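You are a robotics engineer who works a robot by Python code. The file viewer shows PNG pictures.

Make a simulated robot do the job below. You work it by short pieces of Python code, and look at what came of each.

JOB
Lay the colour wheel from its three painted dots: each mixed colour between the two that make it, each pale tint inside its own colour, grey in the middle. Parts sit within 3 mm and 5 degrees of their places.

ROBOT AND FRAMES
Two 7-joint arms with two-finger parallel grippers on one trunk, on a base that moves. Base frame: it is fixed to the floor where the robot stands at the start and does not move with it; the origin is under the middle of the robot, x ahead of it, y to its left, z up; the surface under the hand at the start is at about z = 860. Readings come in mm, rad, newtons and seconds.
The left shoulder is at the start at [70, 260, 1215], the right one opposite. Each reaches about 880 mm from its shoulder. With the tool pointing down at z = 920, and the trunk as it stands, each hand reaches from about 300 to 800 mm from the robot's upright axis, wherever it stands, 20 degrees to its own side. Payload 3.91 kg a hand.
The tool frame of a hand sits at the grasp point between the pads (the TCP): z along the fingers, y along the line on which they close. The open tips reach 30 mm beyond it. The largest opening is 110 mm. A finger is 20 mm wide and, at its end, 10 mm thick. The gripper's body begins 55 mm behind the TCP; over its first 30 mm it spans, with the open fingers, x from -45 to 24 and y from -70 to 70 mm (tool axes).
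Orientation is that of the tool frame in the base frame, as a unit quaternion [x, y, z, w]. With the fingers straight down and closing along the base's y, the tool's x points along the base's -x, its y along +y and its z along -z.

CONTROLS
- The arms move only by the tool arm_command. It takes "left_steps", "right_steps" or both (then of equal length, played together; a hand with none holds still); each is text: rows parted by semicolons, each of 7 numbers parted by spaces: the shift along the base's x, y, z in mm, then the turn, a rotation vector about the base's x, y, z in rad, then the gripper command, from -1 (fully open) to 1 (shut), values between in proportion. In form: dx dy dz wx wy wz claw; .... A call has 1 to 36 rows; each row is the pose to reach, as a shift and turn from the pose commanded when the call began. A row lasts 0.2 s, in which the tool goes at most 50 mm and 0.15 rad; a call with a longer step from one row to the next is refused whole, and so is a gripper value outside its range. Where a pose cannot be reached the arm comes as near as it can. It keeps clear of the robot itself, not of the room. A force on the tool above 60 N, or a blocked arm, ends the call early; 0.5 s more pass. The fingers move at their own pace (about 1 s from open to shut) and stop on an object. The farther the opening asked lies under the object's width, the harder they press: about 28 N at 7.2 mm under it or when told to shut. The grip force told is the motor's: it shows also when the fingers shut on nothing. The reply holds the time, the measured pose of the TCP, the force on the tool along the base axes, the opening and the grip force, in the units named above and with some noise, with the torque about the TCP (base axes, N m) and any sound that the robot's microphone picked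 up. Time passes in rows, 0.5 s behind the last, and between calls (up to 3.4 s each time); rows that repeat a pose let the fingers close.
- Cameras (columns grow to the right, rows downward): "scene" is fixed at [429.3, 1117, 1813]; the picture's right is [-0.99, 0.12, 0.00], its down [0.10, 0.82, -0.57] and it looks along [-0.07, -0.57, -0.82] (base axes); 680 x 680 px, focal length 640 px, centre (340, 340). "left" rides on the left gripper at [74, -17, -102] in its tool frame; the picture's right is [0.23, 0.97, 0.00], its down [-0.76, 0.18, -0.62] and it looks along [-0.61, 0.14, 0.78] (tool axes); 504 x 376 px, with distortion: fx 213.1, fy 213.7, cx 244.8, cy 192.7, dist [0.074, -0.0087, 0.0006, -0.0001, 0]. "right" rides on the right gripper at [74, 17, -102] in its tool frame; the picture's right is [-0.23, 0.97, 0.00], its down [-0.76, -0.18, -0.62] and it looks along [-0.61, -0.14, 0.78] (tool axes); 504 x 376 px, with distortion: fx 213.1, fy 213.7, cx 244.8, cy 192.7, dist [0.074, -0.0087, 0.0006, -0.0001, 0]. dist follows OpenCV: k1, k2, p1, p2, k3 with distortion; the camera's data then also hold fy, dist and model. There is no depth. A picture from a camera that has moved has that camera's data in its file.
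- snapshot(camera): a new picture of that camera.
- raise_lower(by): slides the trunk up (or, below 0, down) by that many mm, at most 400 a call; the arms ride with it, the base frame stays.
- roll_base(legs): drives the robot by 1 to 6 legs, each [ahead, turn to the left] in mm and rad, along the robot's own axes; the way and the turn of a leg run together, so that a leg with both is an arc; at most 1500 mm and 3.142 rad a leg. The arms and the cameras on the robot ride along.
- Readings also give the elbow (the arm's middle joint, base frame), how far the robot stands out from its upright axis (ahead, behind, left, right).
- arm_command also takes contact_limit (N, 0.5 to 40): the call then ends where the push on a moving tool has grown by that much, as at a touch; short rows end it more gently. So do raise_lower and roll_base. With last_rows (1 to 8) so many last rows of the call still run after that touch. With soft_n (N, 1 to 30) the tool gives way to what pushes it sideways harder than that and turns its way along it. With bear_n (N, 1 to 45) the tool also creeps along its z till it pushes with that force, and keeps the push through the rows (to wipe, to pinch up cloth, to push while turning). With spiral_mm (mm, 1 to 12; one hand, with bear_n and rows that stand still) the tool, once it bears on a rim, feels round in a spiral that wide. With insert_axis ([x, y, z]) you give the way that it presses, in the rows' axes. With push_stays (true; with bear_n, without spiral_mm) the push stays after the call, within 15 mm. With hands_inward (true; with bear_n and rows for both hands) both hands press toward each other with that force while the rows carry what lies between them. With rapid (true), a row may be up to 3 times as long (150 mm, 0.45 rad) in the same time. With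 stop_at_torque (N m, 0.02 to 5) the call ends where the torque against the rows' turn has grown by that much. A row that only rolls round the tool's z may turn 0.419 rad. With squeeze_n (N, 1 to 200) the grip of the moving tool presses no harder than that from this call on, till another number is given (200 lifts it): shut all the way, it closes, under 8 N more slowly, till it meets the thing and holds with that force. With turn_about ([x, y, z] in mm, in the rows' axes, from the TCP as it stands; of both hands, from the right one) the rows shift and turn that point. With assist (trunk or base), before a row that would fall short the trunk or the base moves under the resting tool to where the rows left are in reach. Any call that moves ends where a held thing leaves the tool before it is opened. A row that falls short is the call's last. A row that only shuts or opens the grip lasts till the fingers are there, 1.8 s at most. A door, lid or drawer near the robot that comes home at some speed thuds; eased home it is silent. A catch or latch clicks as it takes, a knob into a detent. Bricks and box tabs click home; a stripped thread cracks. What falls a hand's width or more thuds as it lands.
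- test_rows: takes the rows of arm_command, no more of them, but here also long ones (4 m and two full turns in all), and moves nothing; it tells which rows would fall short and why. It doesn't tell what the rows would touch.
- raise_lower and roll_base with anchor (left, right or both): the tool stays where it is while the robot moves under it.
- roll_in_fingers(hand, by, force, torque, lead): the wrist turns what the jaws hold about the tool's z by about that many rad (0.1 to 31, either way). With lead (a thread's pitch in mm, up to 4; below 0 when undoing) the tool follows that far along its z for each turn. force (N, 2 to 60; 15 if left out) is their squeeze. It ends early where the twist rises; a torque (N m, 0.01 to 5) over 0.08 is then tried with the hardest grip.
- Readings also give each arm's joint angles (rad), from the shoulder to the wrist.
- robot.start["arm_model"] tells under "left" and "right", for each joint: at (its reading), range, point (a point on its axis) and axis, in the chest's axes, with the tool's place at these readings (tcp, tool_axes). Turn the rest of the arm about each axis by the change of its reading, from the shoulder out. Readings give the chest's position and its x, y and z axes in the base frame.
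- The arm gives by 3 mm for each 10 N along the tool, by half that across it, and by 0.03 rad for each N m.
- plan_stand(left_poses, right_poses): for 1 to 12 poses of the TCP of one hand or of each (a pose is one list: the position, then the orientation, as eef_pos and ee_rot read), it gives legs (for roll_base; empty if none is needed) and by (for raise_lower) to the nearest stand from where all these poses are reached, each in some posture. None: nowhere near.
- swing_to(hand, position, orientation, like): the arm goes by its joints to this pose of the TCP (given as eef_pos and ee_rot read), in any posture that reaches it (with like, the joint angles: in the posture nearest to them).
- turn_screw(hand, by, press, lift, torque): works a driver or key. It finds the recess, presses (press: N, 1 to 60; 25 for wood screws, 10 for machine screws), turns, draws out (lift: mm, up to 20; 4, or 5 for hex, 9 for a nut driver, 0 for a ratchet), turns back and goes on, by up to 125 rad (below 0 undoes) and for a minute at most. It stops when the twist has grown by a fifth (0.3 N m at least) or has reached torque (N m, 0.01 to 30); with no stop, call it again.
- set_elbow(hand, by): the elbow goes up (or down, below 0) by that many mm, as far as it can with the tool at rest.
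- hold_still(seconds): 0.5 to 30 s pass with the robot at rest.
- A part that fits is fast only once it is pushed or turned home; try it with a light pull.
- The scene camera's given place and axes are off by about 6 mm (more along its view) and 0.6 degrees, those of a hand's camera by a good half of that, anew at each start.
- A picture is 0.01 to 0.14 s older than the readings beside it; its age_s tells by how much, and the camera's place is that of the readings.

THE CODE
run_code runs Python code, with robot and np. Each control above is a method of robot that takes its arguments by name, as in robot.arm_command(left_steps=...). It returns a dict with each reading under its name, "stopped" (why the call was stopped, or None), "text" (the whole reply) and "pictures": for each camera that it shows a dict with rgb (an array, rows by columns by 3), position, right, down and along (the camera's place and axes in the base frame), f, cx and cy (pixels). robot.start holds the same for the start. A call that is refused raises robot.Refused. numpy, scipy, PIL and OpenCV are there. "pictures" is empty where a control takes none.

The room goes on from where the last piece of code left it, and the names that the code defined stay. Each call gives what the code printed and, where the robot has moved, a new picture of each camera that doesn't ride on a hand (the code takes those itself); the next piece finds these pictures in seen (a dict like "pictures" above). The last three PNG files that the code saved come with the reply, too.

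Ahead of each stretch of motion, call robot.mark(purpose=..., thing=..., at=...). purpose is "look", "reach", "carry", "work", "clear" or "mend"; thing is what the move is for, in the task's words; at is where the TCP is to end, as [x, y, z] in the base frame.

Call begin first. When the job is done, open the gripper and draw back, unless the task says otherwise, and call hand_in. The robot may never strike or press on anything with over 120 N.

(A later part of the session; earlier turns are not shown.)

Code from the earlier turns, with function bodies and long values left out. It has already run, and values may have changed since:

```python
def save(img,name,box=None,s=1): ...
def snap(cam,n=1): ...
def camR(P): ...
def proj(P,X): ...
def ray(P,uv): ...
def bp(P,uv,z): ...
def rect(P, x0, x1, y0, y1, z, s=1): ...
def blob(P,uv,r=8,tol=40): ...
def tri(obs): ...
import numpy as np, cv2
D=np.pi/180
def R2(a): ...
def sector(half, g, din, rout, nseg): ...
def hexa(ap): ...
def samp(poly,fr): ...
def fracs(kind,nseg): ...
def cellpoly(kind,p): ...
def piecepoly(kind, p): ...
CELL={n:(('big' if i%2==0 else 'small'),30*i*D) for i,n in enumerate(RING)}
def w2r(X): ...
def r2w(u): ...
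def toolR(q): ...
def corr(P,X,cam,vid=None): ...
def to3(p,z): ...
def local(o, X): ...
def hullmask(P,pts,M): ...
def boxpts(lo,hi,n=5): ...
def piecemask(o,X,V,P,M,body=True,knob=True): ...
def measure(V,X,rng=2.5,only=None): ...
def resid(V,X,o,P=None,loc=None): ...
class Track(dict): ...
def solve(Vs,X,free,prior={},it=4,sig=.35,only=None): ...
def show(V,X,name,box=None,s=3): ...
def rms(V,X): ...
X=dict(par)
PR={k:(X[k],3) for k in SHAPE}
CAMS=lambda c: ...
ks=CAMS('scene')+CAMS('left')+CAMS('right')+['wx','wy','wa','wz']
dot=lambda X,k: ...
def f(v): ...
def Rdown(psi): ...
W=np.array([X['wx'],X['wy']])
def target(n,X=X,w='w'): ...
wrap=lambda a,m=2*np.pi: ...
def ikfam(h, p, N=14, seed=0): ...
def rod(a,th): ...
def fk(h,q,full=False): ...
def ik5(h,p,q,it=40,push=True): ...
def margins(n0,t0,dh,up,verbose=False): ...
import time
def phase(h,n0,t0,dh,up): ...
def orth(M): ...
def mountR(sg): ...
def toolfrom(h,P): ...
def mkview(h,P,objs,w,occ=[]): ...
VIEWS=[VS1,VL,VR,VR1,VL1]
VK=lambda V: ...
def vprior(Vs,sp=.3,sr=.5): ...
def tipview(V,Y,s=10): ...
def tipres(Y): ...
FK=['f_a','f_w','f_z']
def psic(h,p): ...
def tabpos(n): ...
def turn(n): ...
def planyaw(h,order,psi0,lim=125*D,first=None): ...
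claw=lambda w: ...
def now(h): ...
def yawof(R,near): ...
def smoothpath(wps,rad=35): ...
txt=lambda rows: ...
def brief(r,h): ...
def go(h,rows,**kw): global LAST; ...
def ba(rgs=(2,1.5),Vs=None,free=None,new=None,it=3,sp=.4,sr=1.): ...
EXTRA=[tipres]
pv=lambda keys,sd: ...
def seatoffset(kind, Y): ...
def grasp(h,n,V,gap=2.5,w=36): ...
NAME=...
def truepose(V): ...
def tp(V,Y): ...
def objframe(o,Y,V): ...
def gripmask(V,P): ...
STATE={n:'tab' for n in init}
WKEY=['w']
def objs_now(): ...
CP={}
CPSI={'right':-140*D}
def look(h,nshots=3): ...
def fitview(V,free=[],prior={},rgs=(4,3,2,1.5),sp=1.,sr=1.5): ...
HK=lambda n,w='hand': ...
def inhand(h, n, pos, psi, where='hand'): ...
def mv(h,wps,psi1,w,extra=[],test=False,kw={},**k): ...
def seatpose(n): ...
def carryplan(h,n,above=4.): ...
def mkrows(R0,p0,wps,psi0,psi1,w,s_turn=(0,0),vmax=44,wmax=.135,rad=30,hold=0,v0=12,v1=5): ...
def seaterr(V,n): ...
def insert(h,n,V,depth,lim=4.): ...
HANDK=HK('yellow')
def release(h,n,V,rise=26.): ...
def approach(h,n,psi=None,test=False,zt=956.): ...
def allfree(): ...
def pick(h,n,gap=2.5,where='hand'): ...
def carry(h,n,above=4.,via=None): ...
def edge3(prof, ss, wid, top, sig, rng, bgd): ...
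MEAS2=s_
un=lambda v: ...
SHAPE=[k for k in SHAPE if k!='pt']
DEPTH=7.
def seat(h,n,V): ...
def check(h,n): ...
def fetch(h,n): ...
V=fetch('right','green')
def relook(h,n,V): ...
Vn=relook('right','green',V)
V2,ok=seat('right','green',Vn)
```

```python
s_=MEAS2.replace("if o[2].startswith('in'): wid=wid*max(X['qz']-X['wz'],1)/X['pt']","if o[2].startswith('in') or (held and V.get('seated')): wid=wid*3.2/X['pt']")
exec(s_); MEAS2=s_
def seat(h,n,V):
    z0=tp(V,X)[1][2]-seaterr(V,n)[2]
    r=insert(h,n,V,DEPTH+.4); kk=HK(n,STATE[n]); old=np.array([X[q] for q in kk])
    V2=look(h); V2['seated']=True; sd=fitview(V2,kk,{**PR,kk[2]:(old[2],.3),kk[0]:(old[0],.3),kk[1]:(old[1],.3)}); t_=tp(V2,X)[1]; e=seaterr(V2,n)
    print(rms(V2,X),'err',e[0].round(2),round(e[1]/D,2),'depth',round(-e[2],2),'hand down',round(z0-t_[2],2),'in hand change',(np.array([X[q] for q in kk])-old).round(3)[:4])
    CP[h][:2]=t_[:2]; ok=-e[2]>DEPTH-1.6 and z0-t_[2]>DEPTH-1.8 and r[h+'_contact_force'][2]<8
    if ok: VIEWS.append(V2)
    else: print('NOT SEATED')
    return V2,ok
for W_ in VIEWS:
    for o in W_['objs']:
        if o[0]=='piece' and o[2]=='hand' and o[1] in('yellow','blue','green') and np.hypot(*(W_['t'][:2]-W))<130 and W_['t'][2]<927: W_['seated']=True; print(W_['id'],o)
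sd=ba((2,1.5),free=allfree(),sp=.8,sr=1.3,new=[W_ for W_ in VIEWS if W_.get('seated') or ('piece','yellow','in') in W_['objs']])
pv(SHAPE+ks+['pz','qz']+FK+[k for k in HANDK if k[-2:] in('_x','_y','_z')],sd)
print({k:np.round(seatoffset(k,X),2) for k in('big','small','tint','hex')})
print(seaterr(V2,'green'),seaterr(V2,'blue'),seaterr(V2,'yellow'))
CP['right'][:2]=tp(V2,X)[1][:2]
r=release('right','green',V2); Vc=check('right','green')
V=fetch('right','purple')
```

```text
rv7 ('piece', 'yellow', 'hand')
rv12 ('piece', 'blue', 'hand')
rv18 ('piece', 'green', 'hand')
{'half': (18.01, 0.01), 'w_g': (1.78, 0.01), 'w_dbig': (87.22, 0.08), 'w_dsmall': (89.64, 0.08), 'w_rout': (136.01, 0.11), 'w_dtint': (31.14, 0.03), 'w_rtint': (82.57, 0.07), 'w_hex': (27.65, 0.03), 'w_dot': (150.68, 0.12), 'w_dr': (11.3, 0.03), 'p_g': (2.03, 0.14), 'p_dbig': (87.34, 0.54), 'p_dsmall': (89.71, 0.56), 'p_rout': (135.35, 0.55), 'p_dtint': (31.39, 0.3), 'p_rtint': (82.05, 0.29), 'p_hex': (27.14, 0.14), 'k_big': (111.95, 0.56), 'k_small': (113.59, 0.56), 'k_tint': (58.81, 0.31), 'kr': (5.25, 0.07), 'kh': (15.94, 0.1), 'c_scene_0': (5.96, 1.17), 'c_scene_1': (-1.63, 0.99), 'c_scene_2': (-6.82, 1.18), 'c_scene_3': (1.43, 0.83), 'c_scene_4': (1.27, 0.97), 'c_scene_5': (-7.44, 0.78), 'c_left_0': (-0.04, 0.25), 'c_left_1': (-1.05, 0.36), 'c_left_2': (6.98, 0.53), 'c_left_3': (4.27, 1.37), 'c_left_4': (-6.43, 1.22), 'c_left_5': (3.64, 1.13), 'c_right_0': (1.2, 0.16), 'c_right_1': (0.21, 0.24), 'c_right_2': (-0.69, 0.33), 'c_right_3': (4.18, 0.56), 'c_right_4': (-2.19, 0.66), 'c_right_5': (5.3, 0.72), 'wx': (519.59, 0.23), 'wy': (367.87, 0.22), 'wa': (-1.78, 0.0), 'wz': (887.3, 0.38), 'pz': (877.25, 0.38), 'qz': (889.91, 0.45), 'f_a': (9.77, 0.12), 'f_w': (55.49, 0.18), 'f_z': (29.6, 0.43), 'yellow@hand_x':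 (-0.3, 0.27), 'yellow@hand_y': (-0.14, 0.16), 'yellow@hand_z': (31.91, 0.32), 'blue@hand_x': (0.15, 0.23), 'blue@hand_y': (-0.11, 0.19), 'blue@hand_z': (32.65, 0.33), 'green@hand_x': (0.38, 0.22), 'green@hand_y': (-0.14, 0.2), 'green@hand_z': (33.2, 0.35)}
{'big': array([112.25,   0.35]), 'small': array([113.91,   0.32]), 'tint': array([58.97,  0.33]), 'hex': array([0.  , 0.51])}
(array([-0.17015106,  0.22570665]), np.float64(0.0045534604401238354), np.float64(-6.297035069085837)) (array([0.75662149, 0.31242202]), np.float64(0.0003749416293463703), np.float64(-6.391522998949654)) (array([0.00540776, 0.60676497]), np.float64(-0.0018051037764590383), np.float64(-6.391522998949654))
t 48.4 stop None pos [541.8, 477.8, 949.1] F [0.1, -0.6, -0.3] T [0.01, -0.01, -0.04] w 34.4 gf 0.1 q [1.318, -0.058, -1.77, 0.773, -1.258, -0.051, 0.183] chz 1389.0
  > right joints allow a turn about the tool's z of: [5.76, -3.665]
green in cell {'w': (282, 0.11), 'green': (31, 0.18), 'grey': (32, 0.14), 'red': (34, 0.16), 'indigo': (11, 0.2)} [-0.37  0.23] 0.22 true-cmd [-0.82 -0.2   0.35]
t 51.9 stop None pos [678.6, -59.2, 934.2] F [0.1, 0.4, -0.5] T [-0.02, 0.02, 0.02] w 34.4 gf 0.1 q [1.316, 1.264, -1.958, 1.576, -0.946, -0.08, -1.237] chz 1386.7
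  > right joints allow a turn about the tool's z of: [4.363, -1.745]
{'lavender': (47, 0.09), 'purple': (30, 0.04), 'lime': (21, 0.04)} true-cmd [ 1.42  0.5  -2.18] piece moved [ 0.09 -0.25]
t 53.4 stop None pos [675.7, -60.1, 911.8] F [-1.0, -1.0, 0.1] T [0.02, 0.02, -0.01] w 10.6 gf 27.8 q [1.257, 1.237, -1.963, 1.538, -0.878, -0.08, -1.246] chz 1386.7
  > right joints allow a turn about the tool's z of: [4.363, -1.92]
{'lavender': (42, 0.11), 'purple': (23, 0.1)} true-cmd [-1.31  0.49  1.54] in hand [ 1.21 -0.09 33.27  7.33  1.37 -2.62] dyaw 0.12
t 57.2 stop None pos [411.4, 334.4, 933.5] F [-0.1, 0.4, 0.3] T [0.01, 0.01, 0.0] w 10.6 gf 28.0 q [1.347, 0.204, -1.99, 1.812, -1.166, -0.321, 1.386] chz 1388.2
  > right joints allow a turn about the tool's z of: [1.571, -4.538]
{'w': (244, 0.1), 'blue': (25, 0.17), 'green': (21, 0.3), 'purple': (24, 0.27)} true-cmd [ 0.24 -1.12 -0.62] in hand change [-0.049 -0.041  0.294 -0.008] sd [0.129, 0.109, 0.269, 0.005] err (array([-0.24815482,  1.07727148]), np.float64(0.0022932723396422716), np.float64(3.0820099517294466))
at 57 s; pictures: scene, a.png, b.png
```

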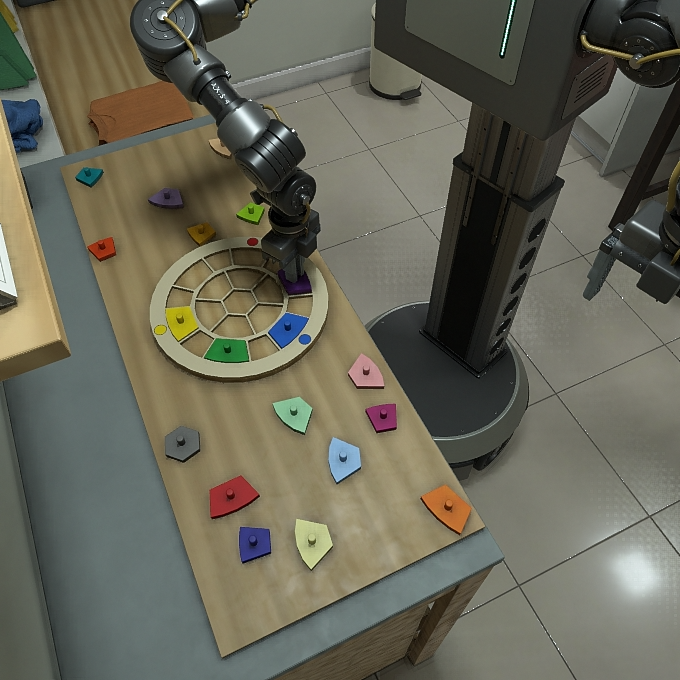

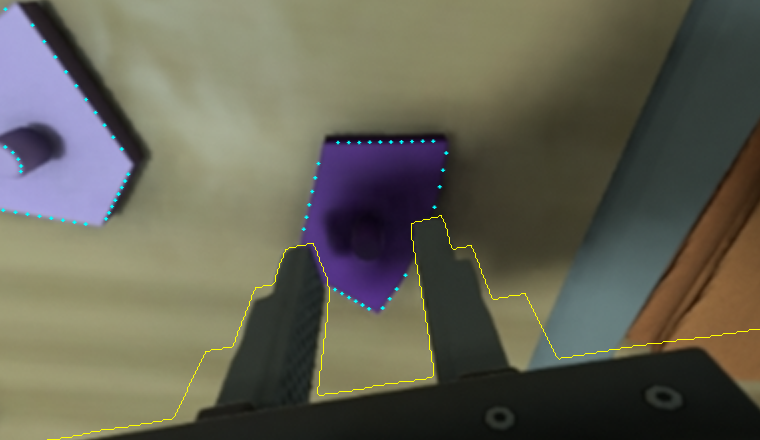

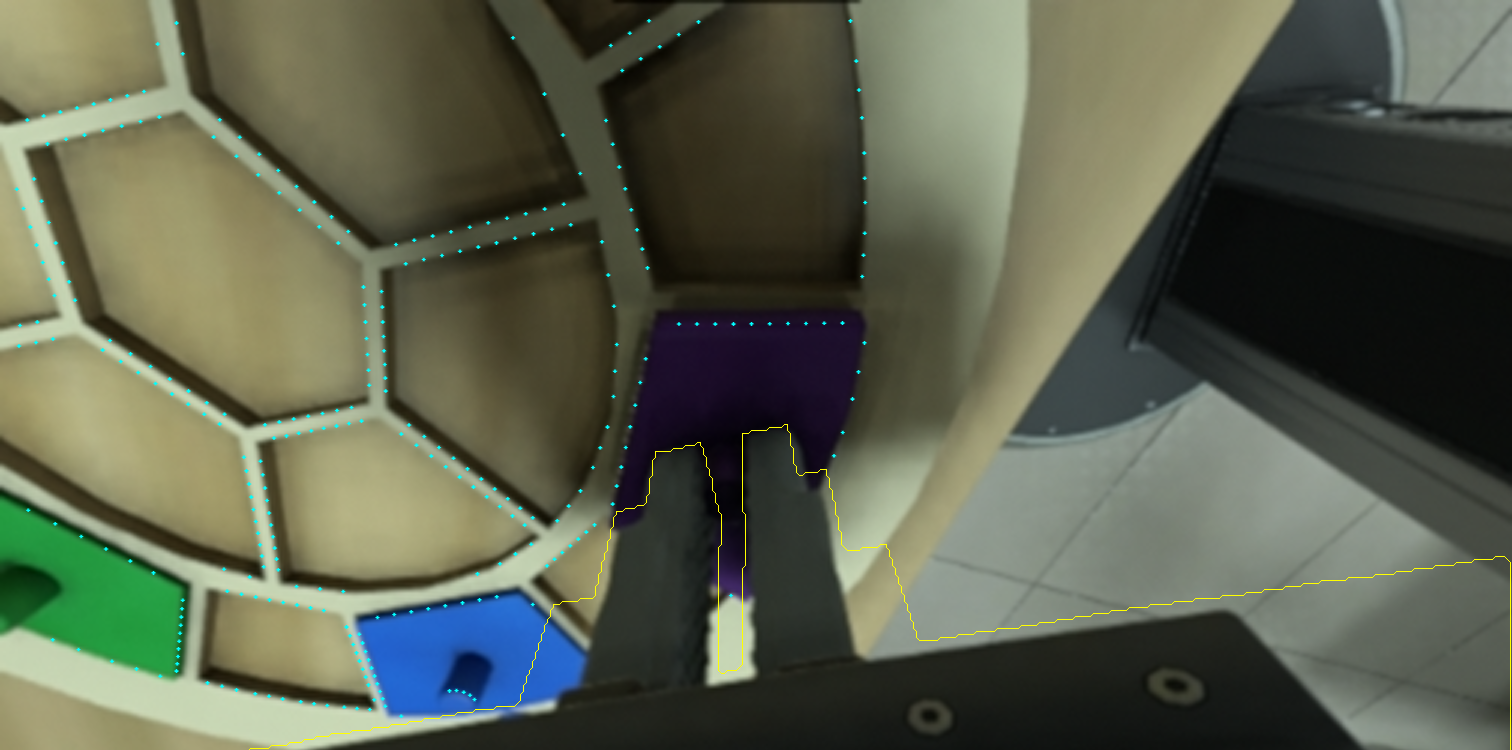

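```python
DEPTH=6.5; GAIN=.75
def insert(h,n,V,depth,lim=4.):
    d,da,up=seaterr(V,n); t_=tp(V,X)[1]; k=HK(n,STATE[n])
    o=Rdown(CPSI[h])@[X[k[0]],X[k[1]],0]; d=d+o[:2]-R2(da)@o[:2]; nd=np.linalg.norm(d); dc=d*max(GAIN,1-.5/max(nd,1e-6))
    tot=up+depth+.2; zs=[min(1.,up*.25),max(1.,up-1.5)]; N=int(np.ceil((tot-zs[-1])/2.2)); zs+=list(np.linspace(zs[-1],tot,N+1)[1:])
    rows=[np.r_[dc,-z,0,0,da,1.] for z in zs]
    print('corr',d.round(2),round(da/D,2),'up',round(up,2))
    r=go(h,rows,contact_limit=lim); CPSI[h]+=da; CP[h]=t_+np.r_[d,-tot]
    if r['stopped']: CP[h][2]=r[h+'_eef_pos'][2]
    return r
def brief(r,h):
    print('t',r['time'],'stop',r['stopped'],'pos',r[h+'_eef_pos'],'F',r[h+'_contact_force'],'w',r[h+'_gripper_width'],'q',np.round(r[h+'_joint angles'],2).tolist())
    for ln in r['text'].split('\n'):
        if not ln.startswith(('time','left_','right_','trunk t','robot x','stands','chest','left joints','right joints')): print('  >',ln)
def step(h,n,V,nxt):
    V2,ok=seat(h,n,V)
    if not ok: show(V2,X,'a.png',(100,40,440,250),4); return V2
    release(h,n,V2); Vc=check(h,n)
    return fetch(h,nxt) if nxt else Vc
V=step('right','purple',V,'redorange')
```

```text
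corr [-0.25  1.08] 0.13 up 3.08
t 58.7 stop None pos [411.4, 335.8, 924.8] F [-0.5, -0.6, 0.2] w 10.6 q [1.33, 0.2, -2.0, 1.78, -1.15, -0.33, 1.37]
{'w': (225, 0.1), 'blue': (18, 0.14), 'green': (20, 0.26), 'purple': (19, 0.22)} err [-0.   -0.26] -0.52 depth 6.0 hand down 5.85 in hand change [0.156 0.133 0.149 0.011]
t 60.1 stop None pos [410.2, 335.9, 950.0] F [0.3, -0.3, 0.5] w 33.4 q [1.37, 0.2, -1.97, 1.85, -1.2, -0.3, 1.42]
purple in cell {'w': (258, 0.1), 'blue': (21, 0.12), 'green': (30, 0.29), 'purple': (30, 0.15)} [-0.  -0.2] -0.16 true-cmd [-0.67 -0.49  0.58]
t 62.8 stop None pos [786.8, 188.2, 937.8] F [-0.2, 0.0, -1.0] w 33.4 q [1.42, 0.51, -2.21, 0.8, -0.93, 0.37, -0.39]
{'redorange': (37, 0.16), 'lavender': (10, 0.05)} true-cmd [-0.97  0.26  0.18] piece moved [-0.16 -0.45]
t 64.7 stop None pos [786.4, 189.4, 910.4] F [0.4, -0.1, 0.6] w 10.6 q [1.35, 0.46, -2.23, 0.68, -0.89, 0.41, -0.4]
{'redorange': (21, 0.12)} true-cmd [0.66 1.21 0.08] in hand [ 0.24 -0.26 32.48  8.36 -0.37  0.85] dyaw 0.36
t 67.3 stop None pos [556.2, 261.1, 931.9] F [-0.2, 0.0, -0.3] w 10.6 q [1.37, 0.54, -1.96, 1.68, -1.09, -0.22, 0.39]
{'w': (202, 0.17), 'redorange': (23, 0.25), 'green': (26, 0.29), 'amber': (31, 0.09), 'lime': (44, 0.25), 'yellow': (23, 0.35)} true-cmd [ 1.54  1.21 -0.84] in hand change [ 0.211  0.277 -0.032  0.013] sd [0.136, 0.099, 0.278, 0.006] err (array([-1.604429  , -0.71357885]), np.float64(-0.013374243822605436), np.float64(3.1903422376647086))
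at 67 s; pictures: scene, a.png, b.png
```

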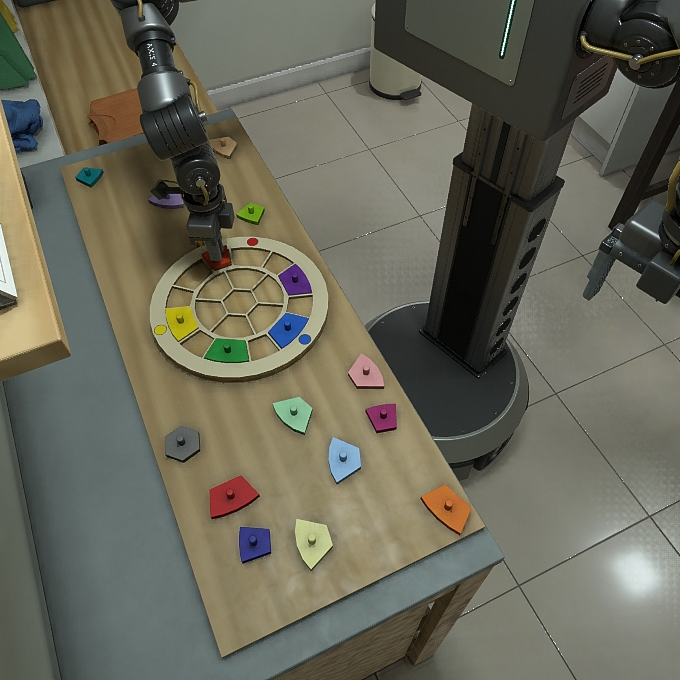

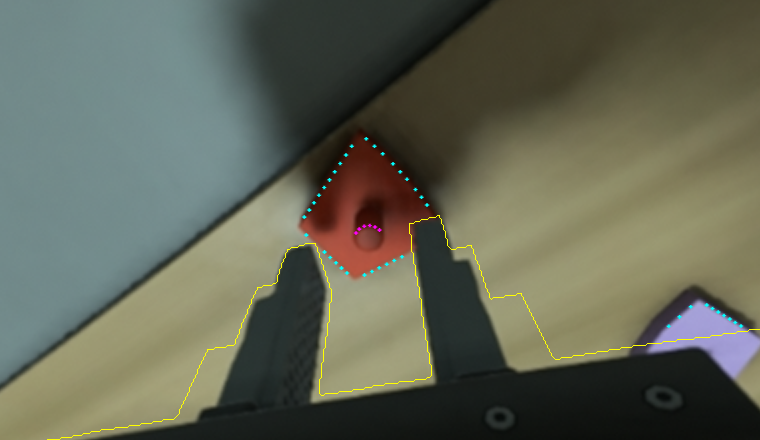

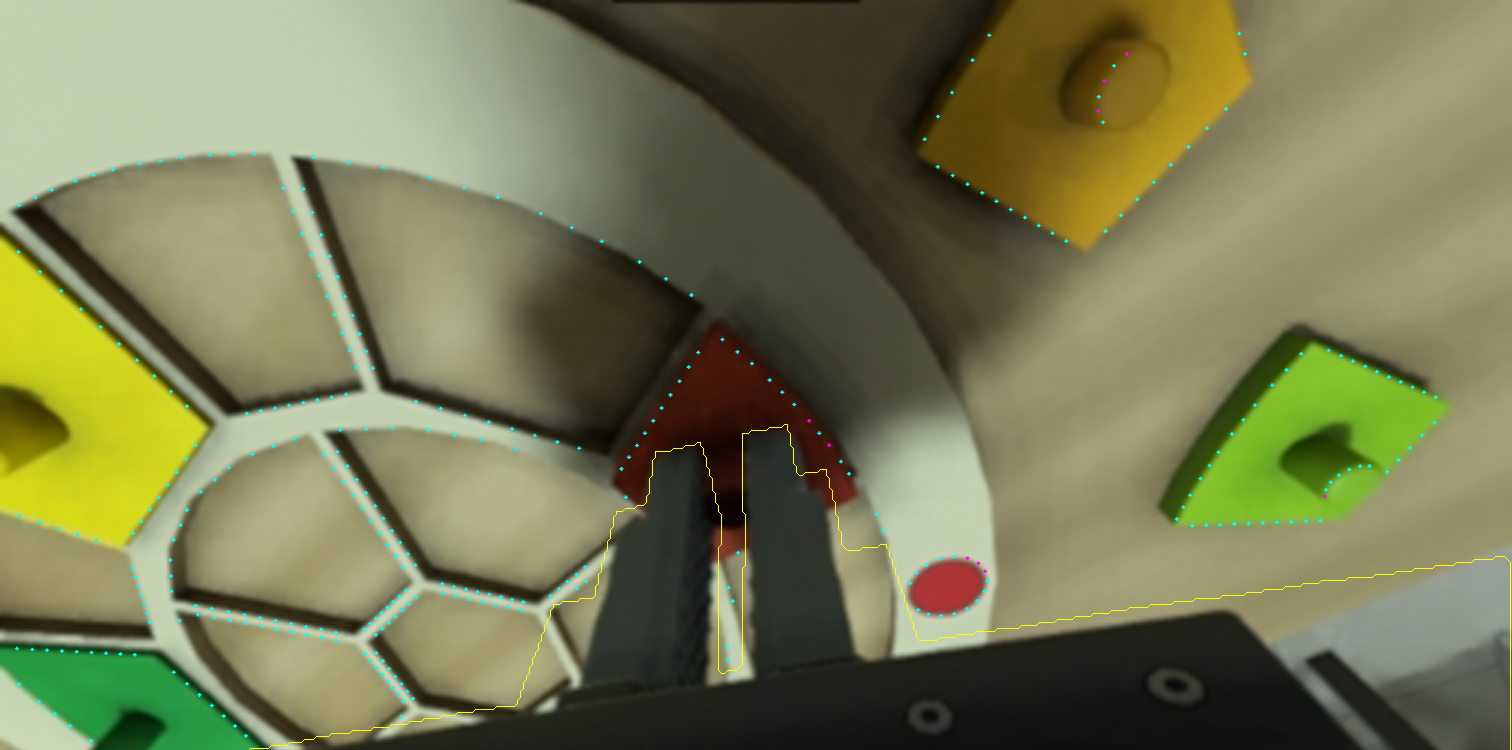

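```python
def refit(h,n,V):
    k=HK(n,STATE[n]); PR[k[3]]=(PR[k[3]][0],.007); t0_=time.time()
    ba((1.5,),free=allfree(),sp=.9,sr=1.4,new=VIEWS[-3:],it=3); e=seaterr(V,n); CP[h]=tp(V,X)[1]
    print('refit',round(time.time()-t0_),'s',rms(V,X),'err',e[0].round(2),round(e[1]/D,2),round(e[2],2),'wheel',[round(X[q],3) for q in('wx','wy','wa','wz')])
refit('right','redorange',V)
V=step('right','redorange',V,'amber')
```

```text
refit 6 s {'w': (202, 0.12), 'redorange': (23, 0.2), 'green': (26, 0.1), 'amber': (31, 0.08), 'lime': (44, 0.11), 'yellow': (23, 0.33)} err [-1.7  -0.71] -0.25 3.37 wheel [np.float64(519.508), np.float64(367.966), np.float64(-1.784), np.float64(887.369)]
corr [-1.7  -0.71] -0.25 up 3.37
t 69.3 stop stopped in row 6 (right hand): the force on the tool changed by as much as was asked; the commanded pose now lies on the row's line, as far along as the tool got pos [553.9, 260.0, 923.1] F [-0.1, 0.6, 0.8] w 10.6 q [1.36, 0.53, -1.99, 1.66, -1.07, -0.22, 0.39]
  > stopped in row 6 (right hand): the force on the tool changed by as much as was asked; the commanded pose now lies on the row's line, as far along as the tool got
{'w': (190, 0.12), 'redorange': (24, 0.07), 'green': (15, 0.25), 'amber': (31, 0.09), 'lime': (43, 0.13), 'yellow': (18, 0.28)} err [-0.68  0.17] 0.46 depth 6.11 hand down 6.11 in hand change [-0.011  0.019 -0.003 -0.004]
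t 70.8 stop None pos [554.1, 260.4, 949.2] F [-0.8, -0.2, -0.9] w 33.7 q [1.4, 0.55, -1.96, 1.73, -1.12, -0.21, 0.43]
redorange in cell {'w': (237, 0.14), 'redorange': (31, 0.07), 'green': (37, 0.24), 'amber': (31, 0.08), 'lime': (45, 0.13), 'yellow': (33, 0.35)} [-0.66  0.18] 0.38 true-cmd [-0.66 -0.43 -0.8 ]
t 72.4 stop None pos [592.0, 171.2, 937.0] F [-0.7, 0.4, 0.3] w 33.7 q [1.45, 0.76, -2.1, 1.78, -0.98, -0.21, -0.38]
{'w': (151, 0.13), 'redorange': (45, 0.15), 'lavender': (38, 0.12), 'purple': (10, 0.17), 'amber': (37, 0.08)} true-cmd [ 1.29  0.18 -0.11] piece moved [0.17 0.03]
t 74.0 stop None pos [588.4, 169.8, 910.1] F [-0.1, 1.3, 0.4] w 10.6 q [1.39, 0.74, -2.1, 1.73, -0.94, -0.23, -0.41]
{'w': (85, 0.14), 'redorange': (43, 0.21), 'lavender': (25, 0.12), 'amber': (23, 0.23)} true-cmd [-1.29  0.35  0.36] in hand [ 0.7  -0.1  33.05  3.23 -1.57 -0.18] dyaw 0.21
t 76.5 stop None pos [629.6, 344.5, 934.3] F [-0.7, -0.6, 0.7] w 10.5 q [1.37, 0.32, -1.94, 1.14, -1.1, 0.0, 0.21]
{'w': (68, 0.16), 'redorange': (42, 0.21), 'amber': (22, 0.36), 'yellow': (23, 0.38), 'grey': (11, 0.18)} true-cmd [ 0.3  -1.15  0.22] in hand change [ 0.391 -0.194 -0.044  0.005] sd [0.151, 0.113, 0.281, 0.007] err (array([-0.64124064,  1.02541897]), np.float64(-0.011522147843150421), np.float64(4.264765992648449))
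at 77 s; pictures: scene, a.png, b.png
```

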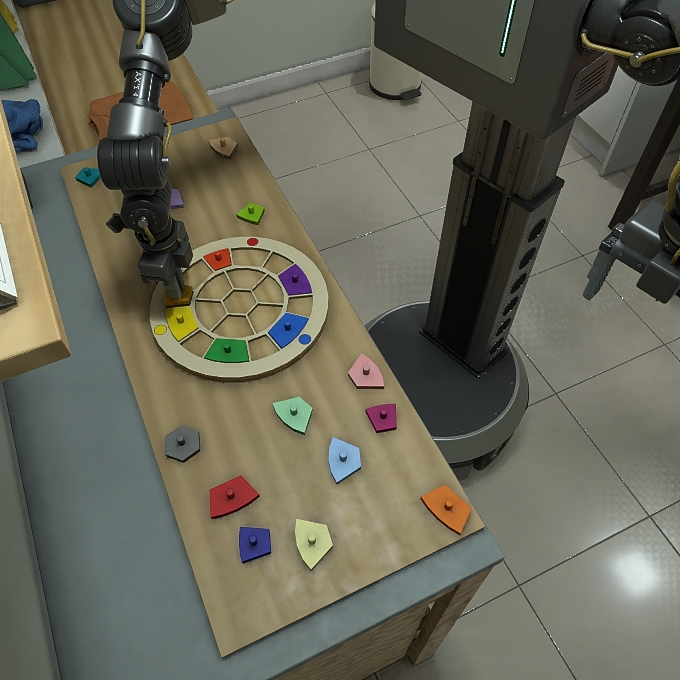

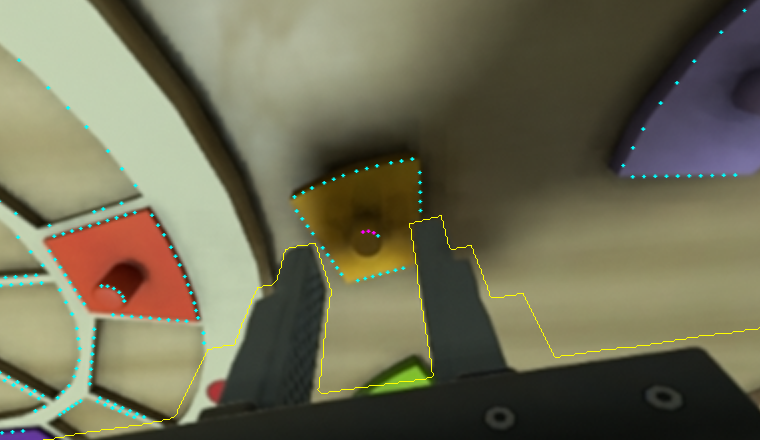

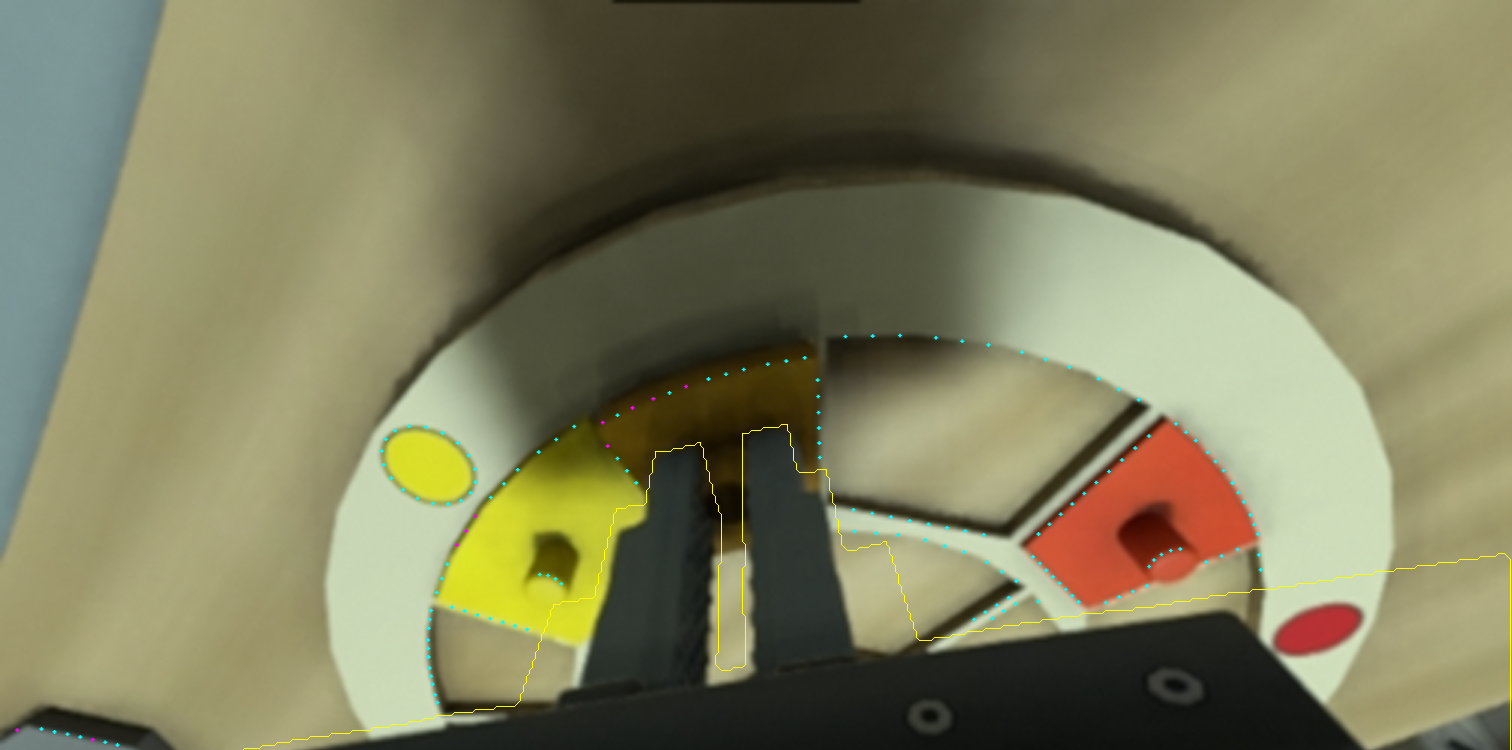

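```python
DEPTH=6.2
_ih=inhand
def inhand(h,n,pos,psi,where='hand'):
    _ih(h,n,pos,psi,where); k=HK(n,where); PR[k[3]]=(PR[k[3]][0],.007); PR[k[1]]=(0,.3)
refit('right','amber',V)
V=step('right','amber',V,'lime')
```

```text
refit 8 s {'w': (68, 0.13), 'redorange': (42, 0.15), 'amber': (22, 0.54), 'yellow': (23, 0.4), 'grey': (11, 0.22)} err [-0.39  1.1 ] -0.36 4.36 wheel [np.float64(519.47), np.float64(367.987), np.float64(-1.784), np.float64(887.417)]
corr [-0.39  1.11] -0.36 up 4.36
t 78.1 stop stopped in row 5 (right hand): the force on the tool changed by as much as was asked; the commanded pose now lies on the row's line, as far along as the tool got pos [630.3, 346.5, 930.0] F [0.1, -0.6, -0.3] w 10.5 q [1.36, 0.32, -1.94, 1.12, -1.09, 0.0, 0.21]
  > stopped in row 5 (right hand): the force on the tool changed by as much as was asked; the commanded pose now lies on the row's line, as far along as the tool got
{'w': (62, 0.13), 'redorange': (38, 0.14), 'amber': (22, 0.24), 'yellow': (23, 0.37), 'grey': (8, 0.27)} err [-0.37 -0.57] 0.07 depth 0.36 hand down 0.49 in hand change [-0.13  -0.101 -0.128  0.   ]
NOT SEATED
at 78 s; pictures: scene, a.png
```

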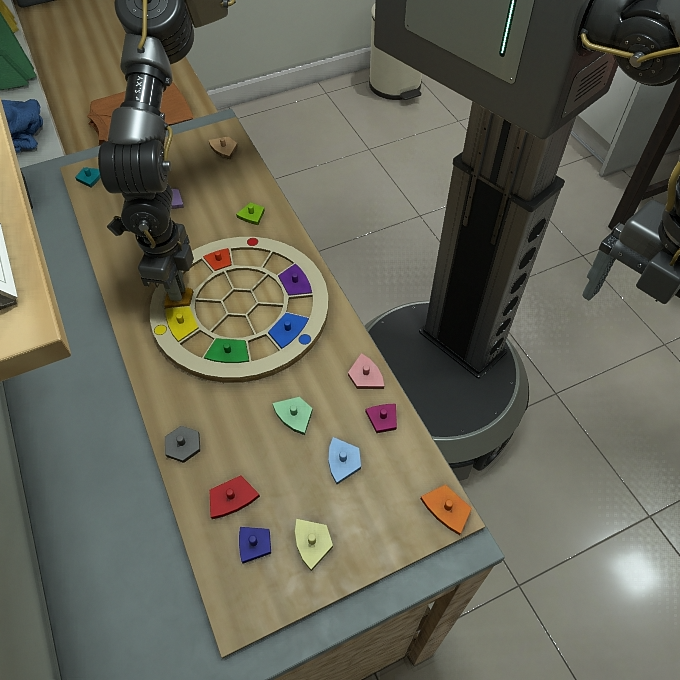

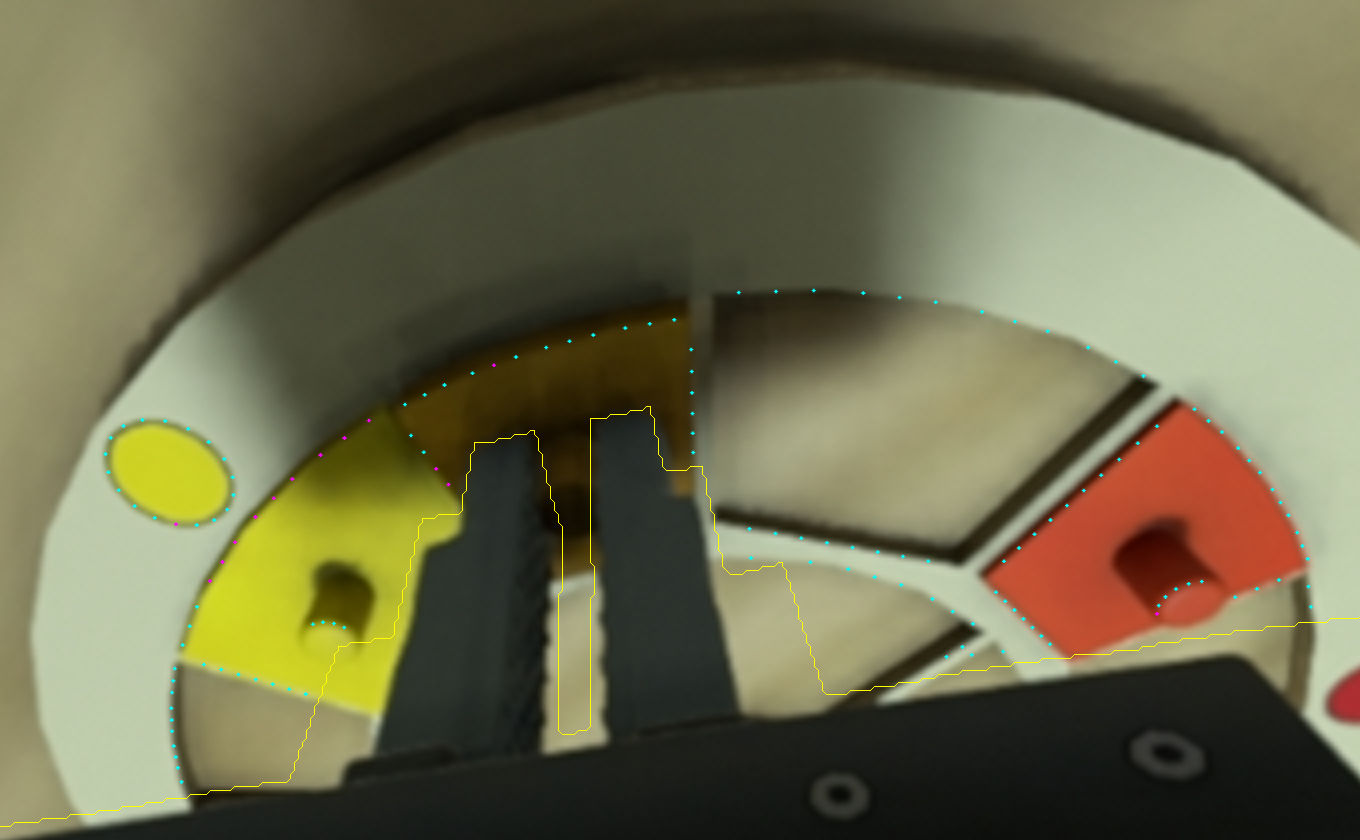

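```python
LINKS=[]
def mklink(n,V,src='tab',where='hand'):
    def f(Y):
        Rh,th=objframe(('piece',n,where),Y,V); Rt,tt=objframe(('piece',n,src),Y,V); R,_=tp(V,Y)
        d=R.T@(th-tt); da=np.arctan2(*(Rt.T@Rh)[[1,0],0])
        return np.array([d[0]/.15,d[2]/.15,da/.005])
    return f
seen_=set()
for W_ in VIEWS:
    for o in W_['objs']:
        if o[0]=='piece' and o[2]=='hand' and o[1] not in seen_: seen_.add(o[1]); f=mklink(o[1],W_); EXTRA.append(f); print(o[1],W_['id'],(f(X)*[.15,.15,.005/D]).round(2))
# denser samples, and a tighter mask for the held piece
s_=MEAS2.replace("M=cv2.dilate(M,np.ones((5,5),np.uint8))\n        R,t","M=cv2.dilate(M,np.ones((3,3) if held else (5,5),np.uint8))\n        R,t")
exec(s_); MEAS2=s_
V['seated']=False; V['wt']=1; VIEWS.append(V)
for k in [HK(n)[1] for n in seen_]: PR[k]=(0,.3)
ba((2,1.5),free=allfree(),sp=.9,sr=1.4,new=VIEWS[-4:],it=3)
for W_ in VIEWS[-4:]: print(W_['id'],rms(W_,X))
print([round(X[k],3) for k in HK('amber')],seaterr(V,'amber'),seaterr(VIEWS[-2],'amber'))
print([(f(X)*[.15,.15,.005/D]).round(2) for f in EXTRA[1:]])
def overlay(V,n,name,box,s=8,gain=1.):
    Pc=corr(V['P'],X,V['cam'],V['id']); im=(255*np.clip(Pc['rgb'][box[1]:box[3],box[0]:box[2]]/255.*gain,0,1)**.6).astype(np.uint8)
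    im=cv2.resize(im,None,fx=s,fy=s,interpolation=cv2.INTER_CUBIC); kind,a=CELL[n]
    R,t=objframe(('wheel',WKEY[0]),X,V); q=samp(cellpoly(kind,X),fracs(kind,4))[0]@R2(a).T; sets=[(to3(q,0)@R.T+t,(0,255,255))]
    R,t=objframe(('piece',n,STATE[n]),X,V); q=samp(piecepoly(kind,X),fracs(kind,4))[0]; sets+=[(to3(q,0)@R.T+t,(255,255,255)),(to3(q,-X['pt'])@R.T+t,(255,0,0))]
    for p,col in sets:
        for u in proj(Pc,p): cv2.circle(im,tuple(np.round((u-box[:2]+.5)*s-.5).astype(int).tolist()),2,col,-1)
    save(im,name)
overlay(V,'amber','a.png',(180,95,300,205),10,1.5); overlay(VIEWS[-3],'amber','b.png',(180,95,300,205),10,1.5)
```

```text
yellow rv5 [-0.05  0.21 -0.22]
blue rv10 [-0.46  0.58  0.37]
green rv15 [-0.21  0.22 -0.04]
purple rv21 [ 0.23 -0.48 -0.22]
redorange rv26 [ 0.73 -0.16  0.29]
amber rv31 [-0.13 -0.09  0.21]
rv30 {'w': (153, 0.12), 'redorange': (46, 0.12), 'lavender': (38, 0.1), 'purple': (10, 0.13), 'amber': (36, 0.09)}
rv31 {'w': (86, 0.11), 'redorange': (43, 0.12), 'lavender': (25, 0.12), 'amber': (24, 0.18)}
rv32 {'w': (69, 0.11), 'redorange': (42, 0.14), 'amber': (23, 0.37), 'yellow': (23, 0.38), 'grey': (11, 0.27)}
rv33 {'w': (63, 0.11), 'redorange': (38, 0.15), 'amber': (23, 0.29), 'yellow': (23, 0.37), 'grey': (8, 0.34)}
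[np.float64(1.021), np.float64(-0.085), np.float64(33.021), np.float64(3.229), np.float64(7.9), np.float64(1.401)] (array([-0.45247612, -0.36925957]), np.float64(-0.00019117611456609396), np.float64(-0.4853186560555969)) (array([-0.39746748,  1.15826281]), np.float64(-0.008112440787309882), np.float64(4.358884103059609))
[array([ 0.01,  0.05, -0.1 ]), array([-0.14,  0.07,  0.13]), array([-0.05,  0.01, -0.02]), array([ 0.06, -0.06, -0.15]), array([ 0.02, -0.  ,  0.17]), array([0.04, 0.02, 0.26])]
at 78 s; pictures: a.png, b.png
```

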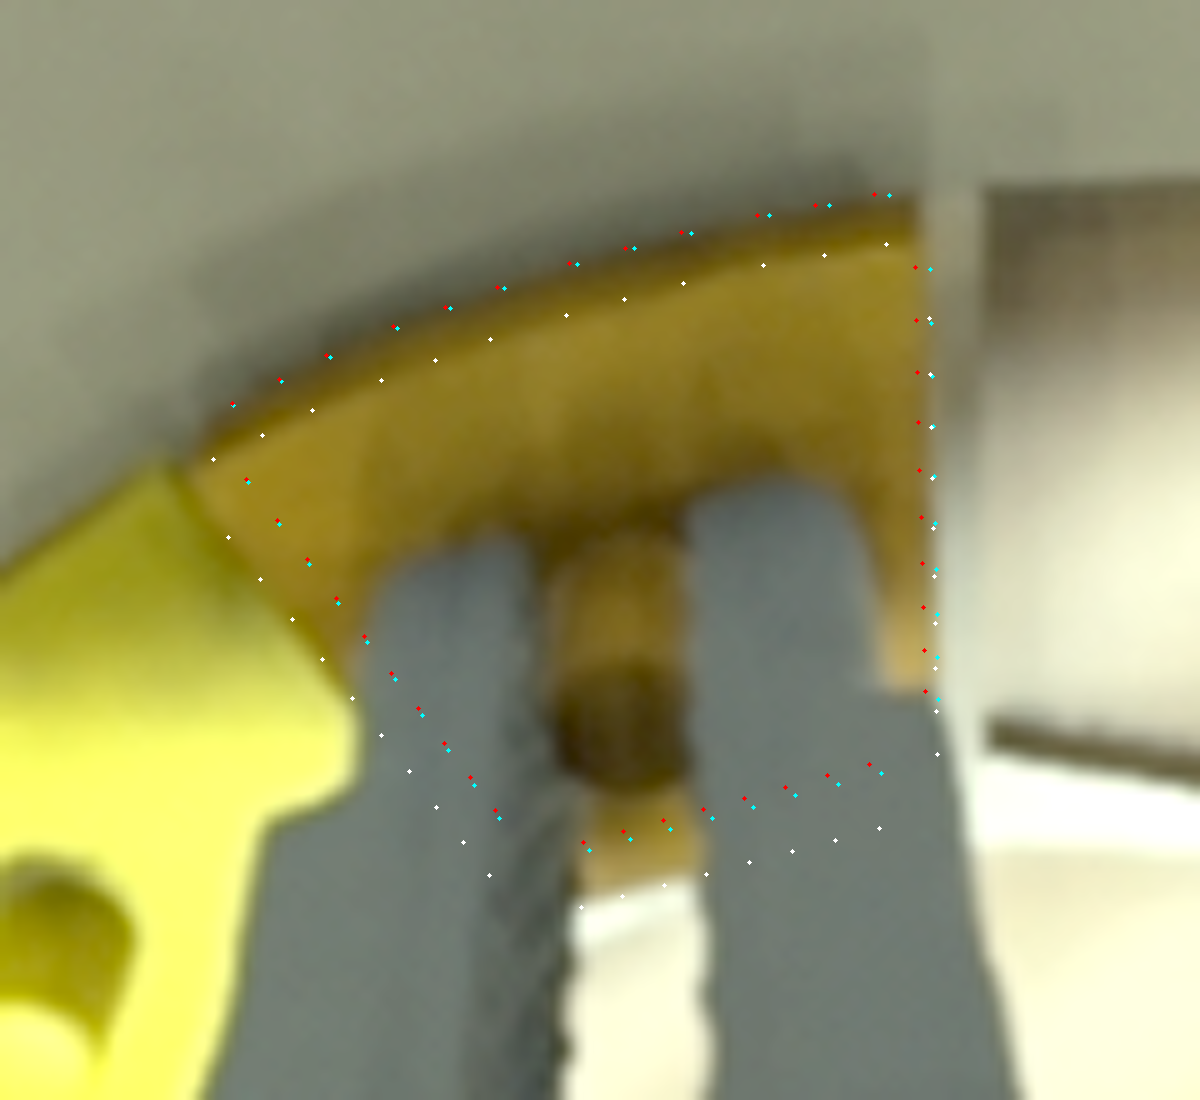

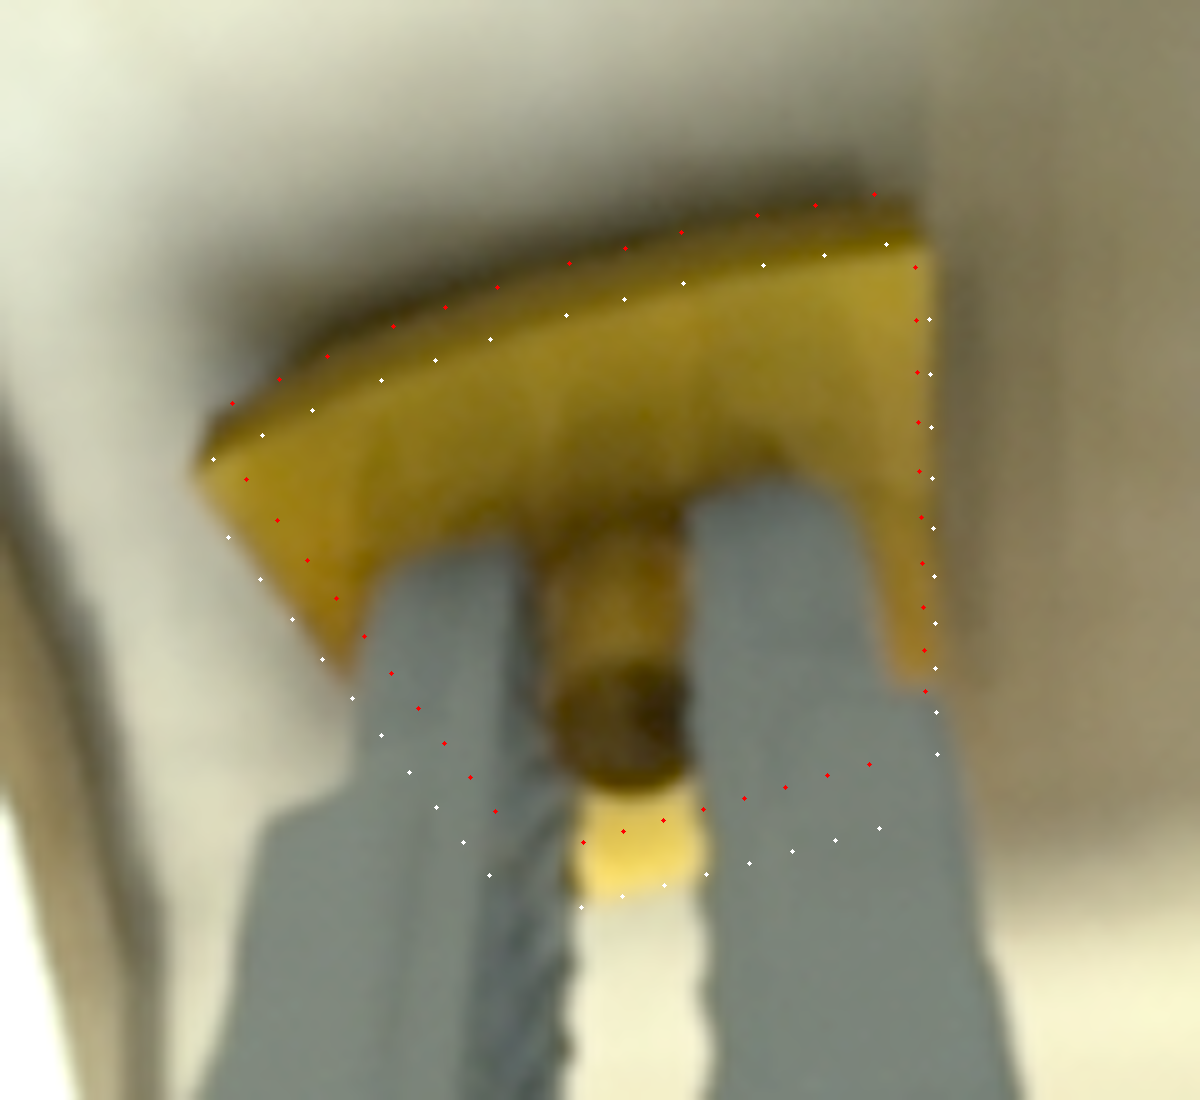

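```python
def reseat(h,n,V,d=None):
    e,da,up=seaterr(V,n); d=e if d is None else np.array(d); t_=tp(V,X)[1]; z0=t_[2]-up
    tot=up+DEPTH+.8; zs=[-.6]+list(np.linspace(-.6,tot,5)[1:])
    robot.mark(purpose='mend',thing=NAME[n],at=[float(v) for v in t_+np.r_[d,-tot]])
    r=go(h,[np.r_[d,-z,0,0,da,1.] for z in zs],contact_limit=5); CPSI[h]+=da; CP[h]=t_+np.r_[d,-tot]
    kk=HK(n,STATE[n]); old=np.array([X[q] for q in kk])
    V2=look(h); V2['seated']=True; fitview(V2,kk,{**PR,kk[2]:(old[2],.3),kk[0]:(old[0],.2),kk[1]:(old[1],.2)}); t_=tp(V2,X)[1]; e=seaterr(V2,n)
    print(rms(V2,X),'err',e[0].round(2),round(e[1]/D,2),'depth',round(-e[2],2),'hand down',round(z0-t_[2],2)); CP[h]=t_
    ok=z0-t_[2]>DEPTH-1.5
    if ok: VIEWS.append(V2)
    return V2,ok
V2,ok=reseat('right','amber',V); print(ok); show(V2,X,'a.png',(100,40,440,250),3)
```

```text
t 79.4 stop None pos [629.0, 344.9, 924.1] F [1.1, 0.3, 2.2] w 10.5 q [1.35, 0.32, -1.94, 1.11, -1.08, -0.0, 0.21]
{'w': (55, 0.12), 'redorange': (34, 0.13), 'amber': (23, 0.08), 'yellow': (25, 0.37)} err [-0.34  0.4 ] 0.21 depth 6.05 hand down 5.98
True
at 79 s; pictures: scene, a.png
```

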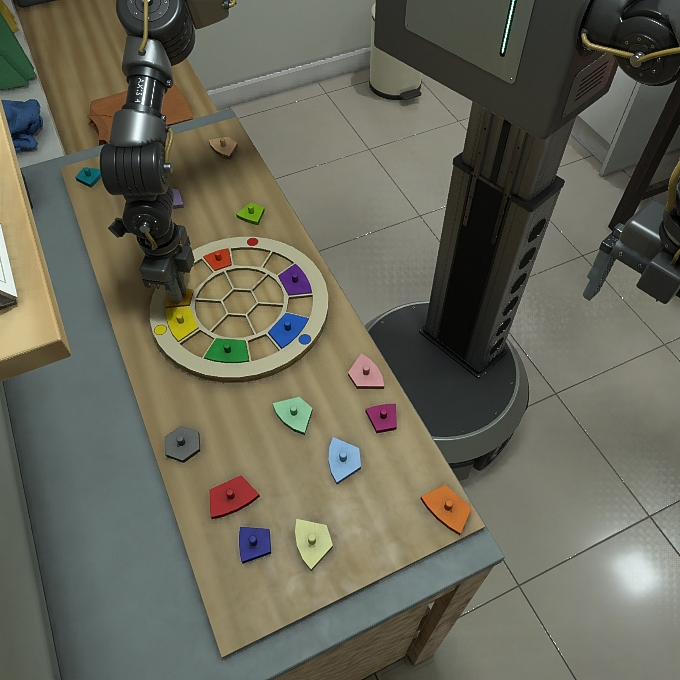

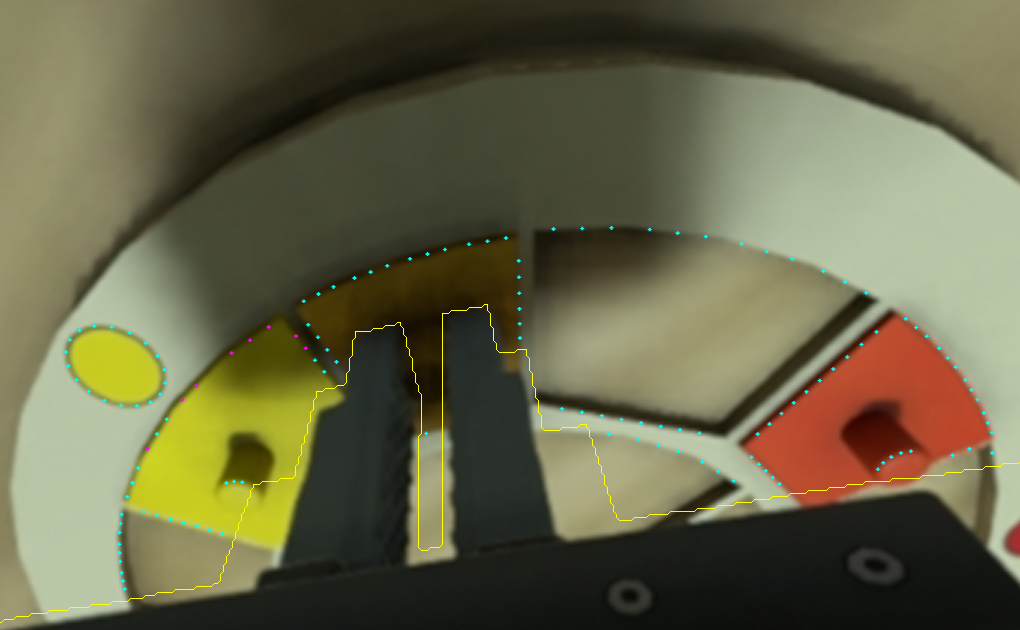

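```python
_pick=pick
def pick(h,n,gap=2.5,where='hand'):
    src=STATE[n]; V=_pick(h,n,gap,where)
    if V is not None: EXTRA.append(mklink(n,V,src,where))
    return V
def insert(h,n,V,depth,lim=5.):
    d,da,up=seaterr(V,n); t_=tp(V,X)[1]; k=HK(n,STATE[n])
    o=Rdown(CPSI[h])@[X[k[0]],X[k[1]],0]; d=d+o[:2]-R2(da)@o[:2]; dc=d*GAINS[h]
    tot=up+depth+.2; zs=[min(1.,up*.25),max(1.,up-1.5)]; N=int(np.ceil((tot-zs[-1])/2.2)); zs+=list(np.linspace(zs[-1],tot,N+1)[1:])
    rows=[np.r_[dc,-z,0,0,da,1.] for z in zs]
    print('corr',d.round(2),round(da/D,2),'up',round(up,2))
    r=go(h,rows,contact_limit=lim); CPSI[h]+=da; CP[h]=t_+np.r_[d,-tot]
    if r['stopped']: CP[h][2]=r[h+'_eef_pos'][2]
    return r
GAINS={'right':np.array([.88,.62]),'left':np.array([.85,.7])}
release('right','amber',V2); check('right','amber'); V=fetch('right','lime')
if V: refit('right','lime',V)
```

```text
t 81.1 stop None pos [628.0, 346.0, 948.4] F [0.0, -0.3, -0.3] w 33.6 q [1.39, 0.34, -1.92, 1.18, -1.13, -0.01, 0.24]
amber in cell {'w': (110, 0.17), 'redorange': (42, 0.18), 'amber': (35, 0.09), 'yellow': (22, 0.39), 'grey': (26, 0.24)} [-0.13  0.55] 0.02 true-cmd [-1.58  0.69 -1.32]
t 83.1 stop None pos [486.7, 126.8, 937.7] F [-0.7, -0.4, 0.0] w 33.6 q [1.27, 0.84, -1.99, 2.13, -1.1, -0.5, 0.46]
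{'w': (172, 0.17), 'redorange': (26, 0.12), 'lime': (33, 0.26)} true-cmd [1.13 0.46 0.59] piece moved [ 0.25 -0.51]
t 84.9 stop None pos [485.7, 126.0, 909.9] F [0.3, -0.5, -0.5] w 10.7 q [1.21, 0.83, -1.99, 2.06, -1.04, -0.52, 0.39]
{'w': (100, 0.16), 'redorange': (11, 0.15), 'lime': (23, 0.17)} true-cmd [-0.78 -0.33  0.65] in hand [ 1.07  0.19 32.74  4.3   3.96 -2.69] dyaw -0.14
t 88.0 stop None pos [595.8, 452.3, 933.4] F [0.2, 0.5, 0.0] w 10.7 q [1.34, -0.04, -1.99, 0.66, -1.13, 0.17, 0.18]
{'w': (196, 0.08), 'amber': (15, 0.31), 'lime': (23, 0.34), 'yellow': (31, 0.25), 'grey': (45, 0.13)} true-cmd [ 1.53 -1.94 -0.9 ] in hand change [-0.255 -0.073  0.286  0.002] sd [0.153, 0.106, 0.265, 0.005] err (array([-1.33877902,  1.70403165]), np.float64(-0.006313671367126794), np.float64(2.812702771408908))
refit 9 s {'w': (196, 0.08), 'amber': (15, 0.14), 'lime': (23, 0.29), 'yellow': (31, 0.18), 'grey': (45, 0.15)} err [-1.31  1.74] -0.25 2.69 wheel [np.float64(519.424), np.float64(368.024), np.float64(-1.784), np.float64(887.513)]
at 88 s; pictures: scene, a.png, b.png
```

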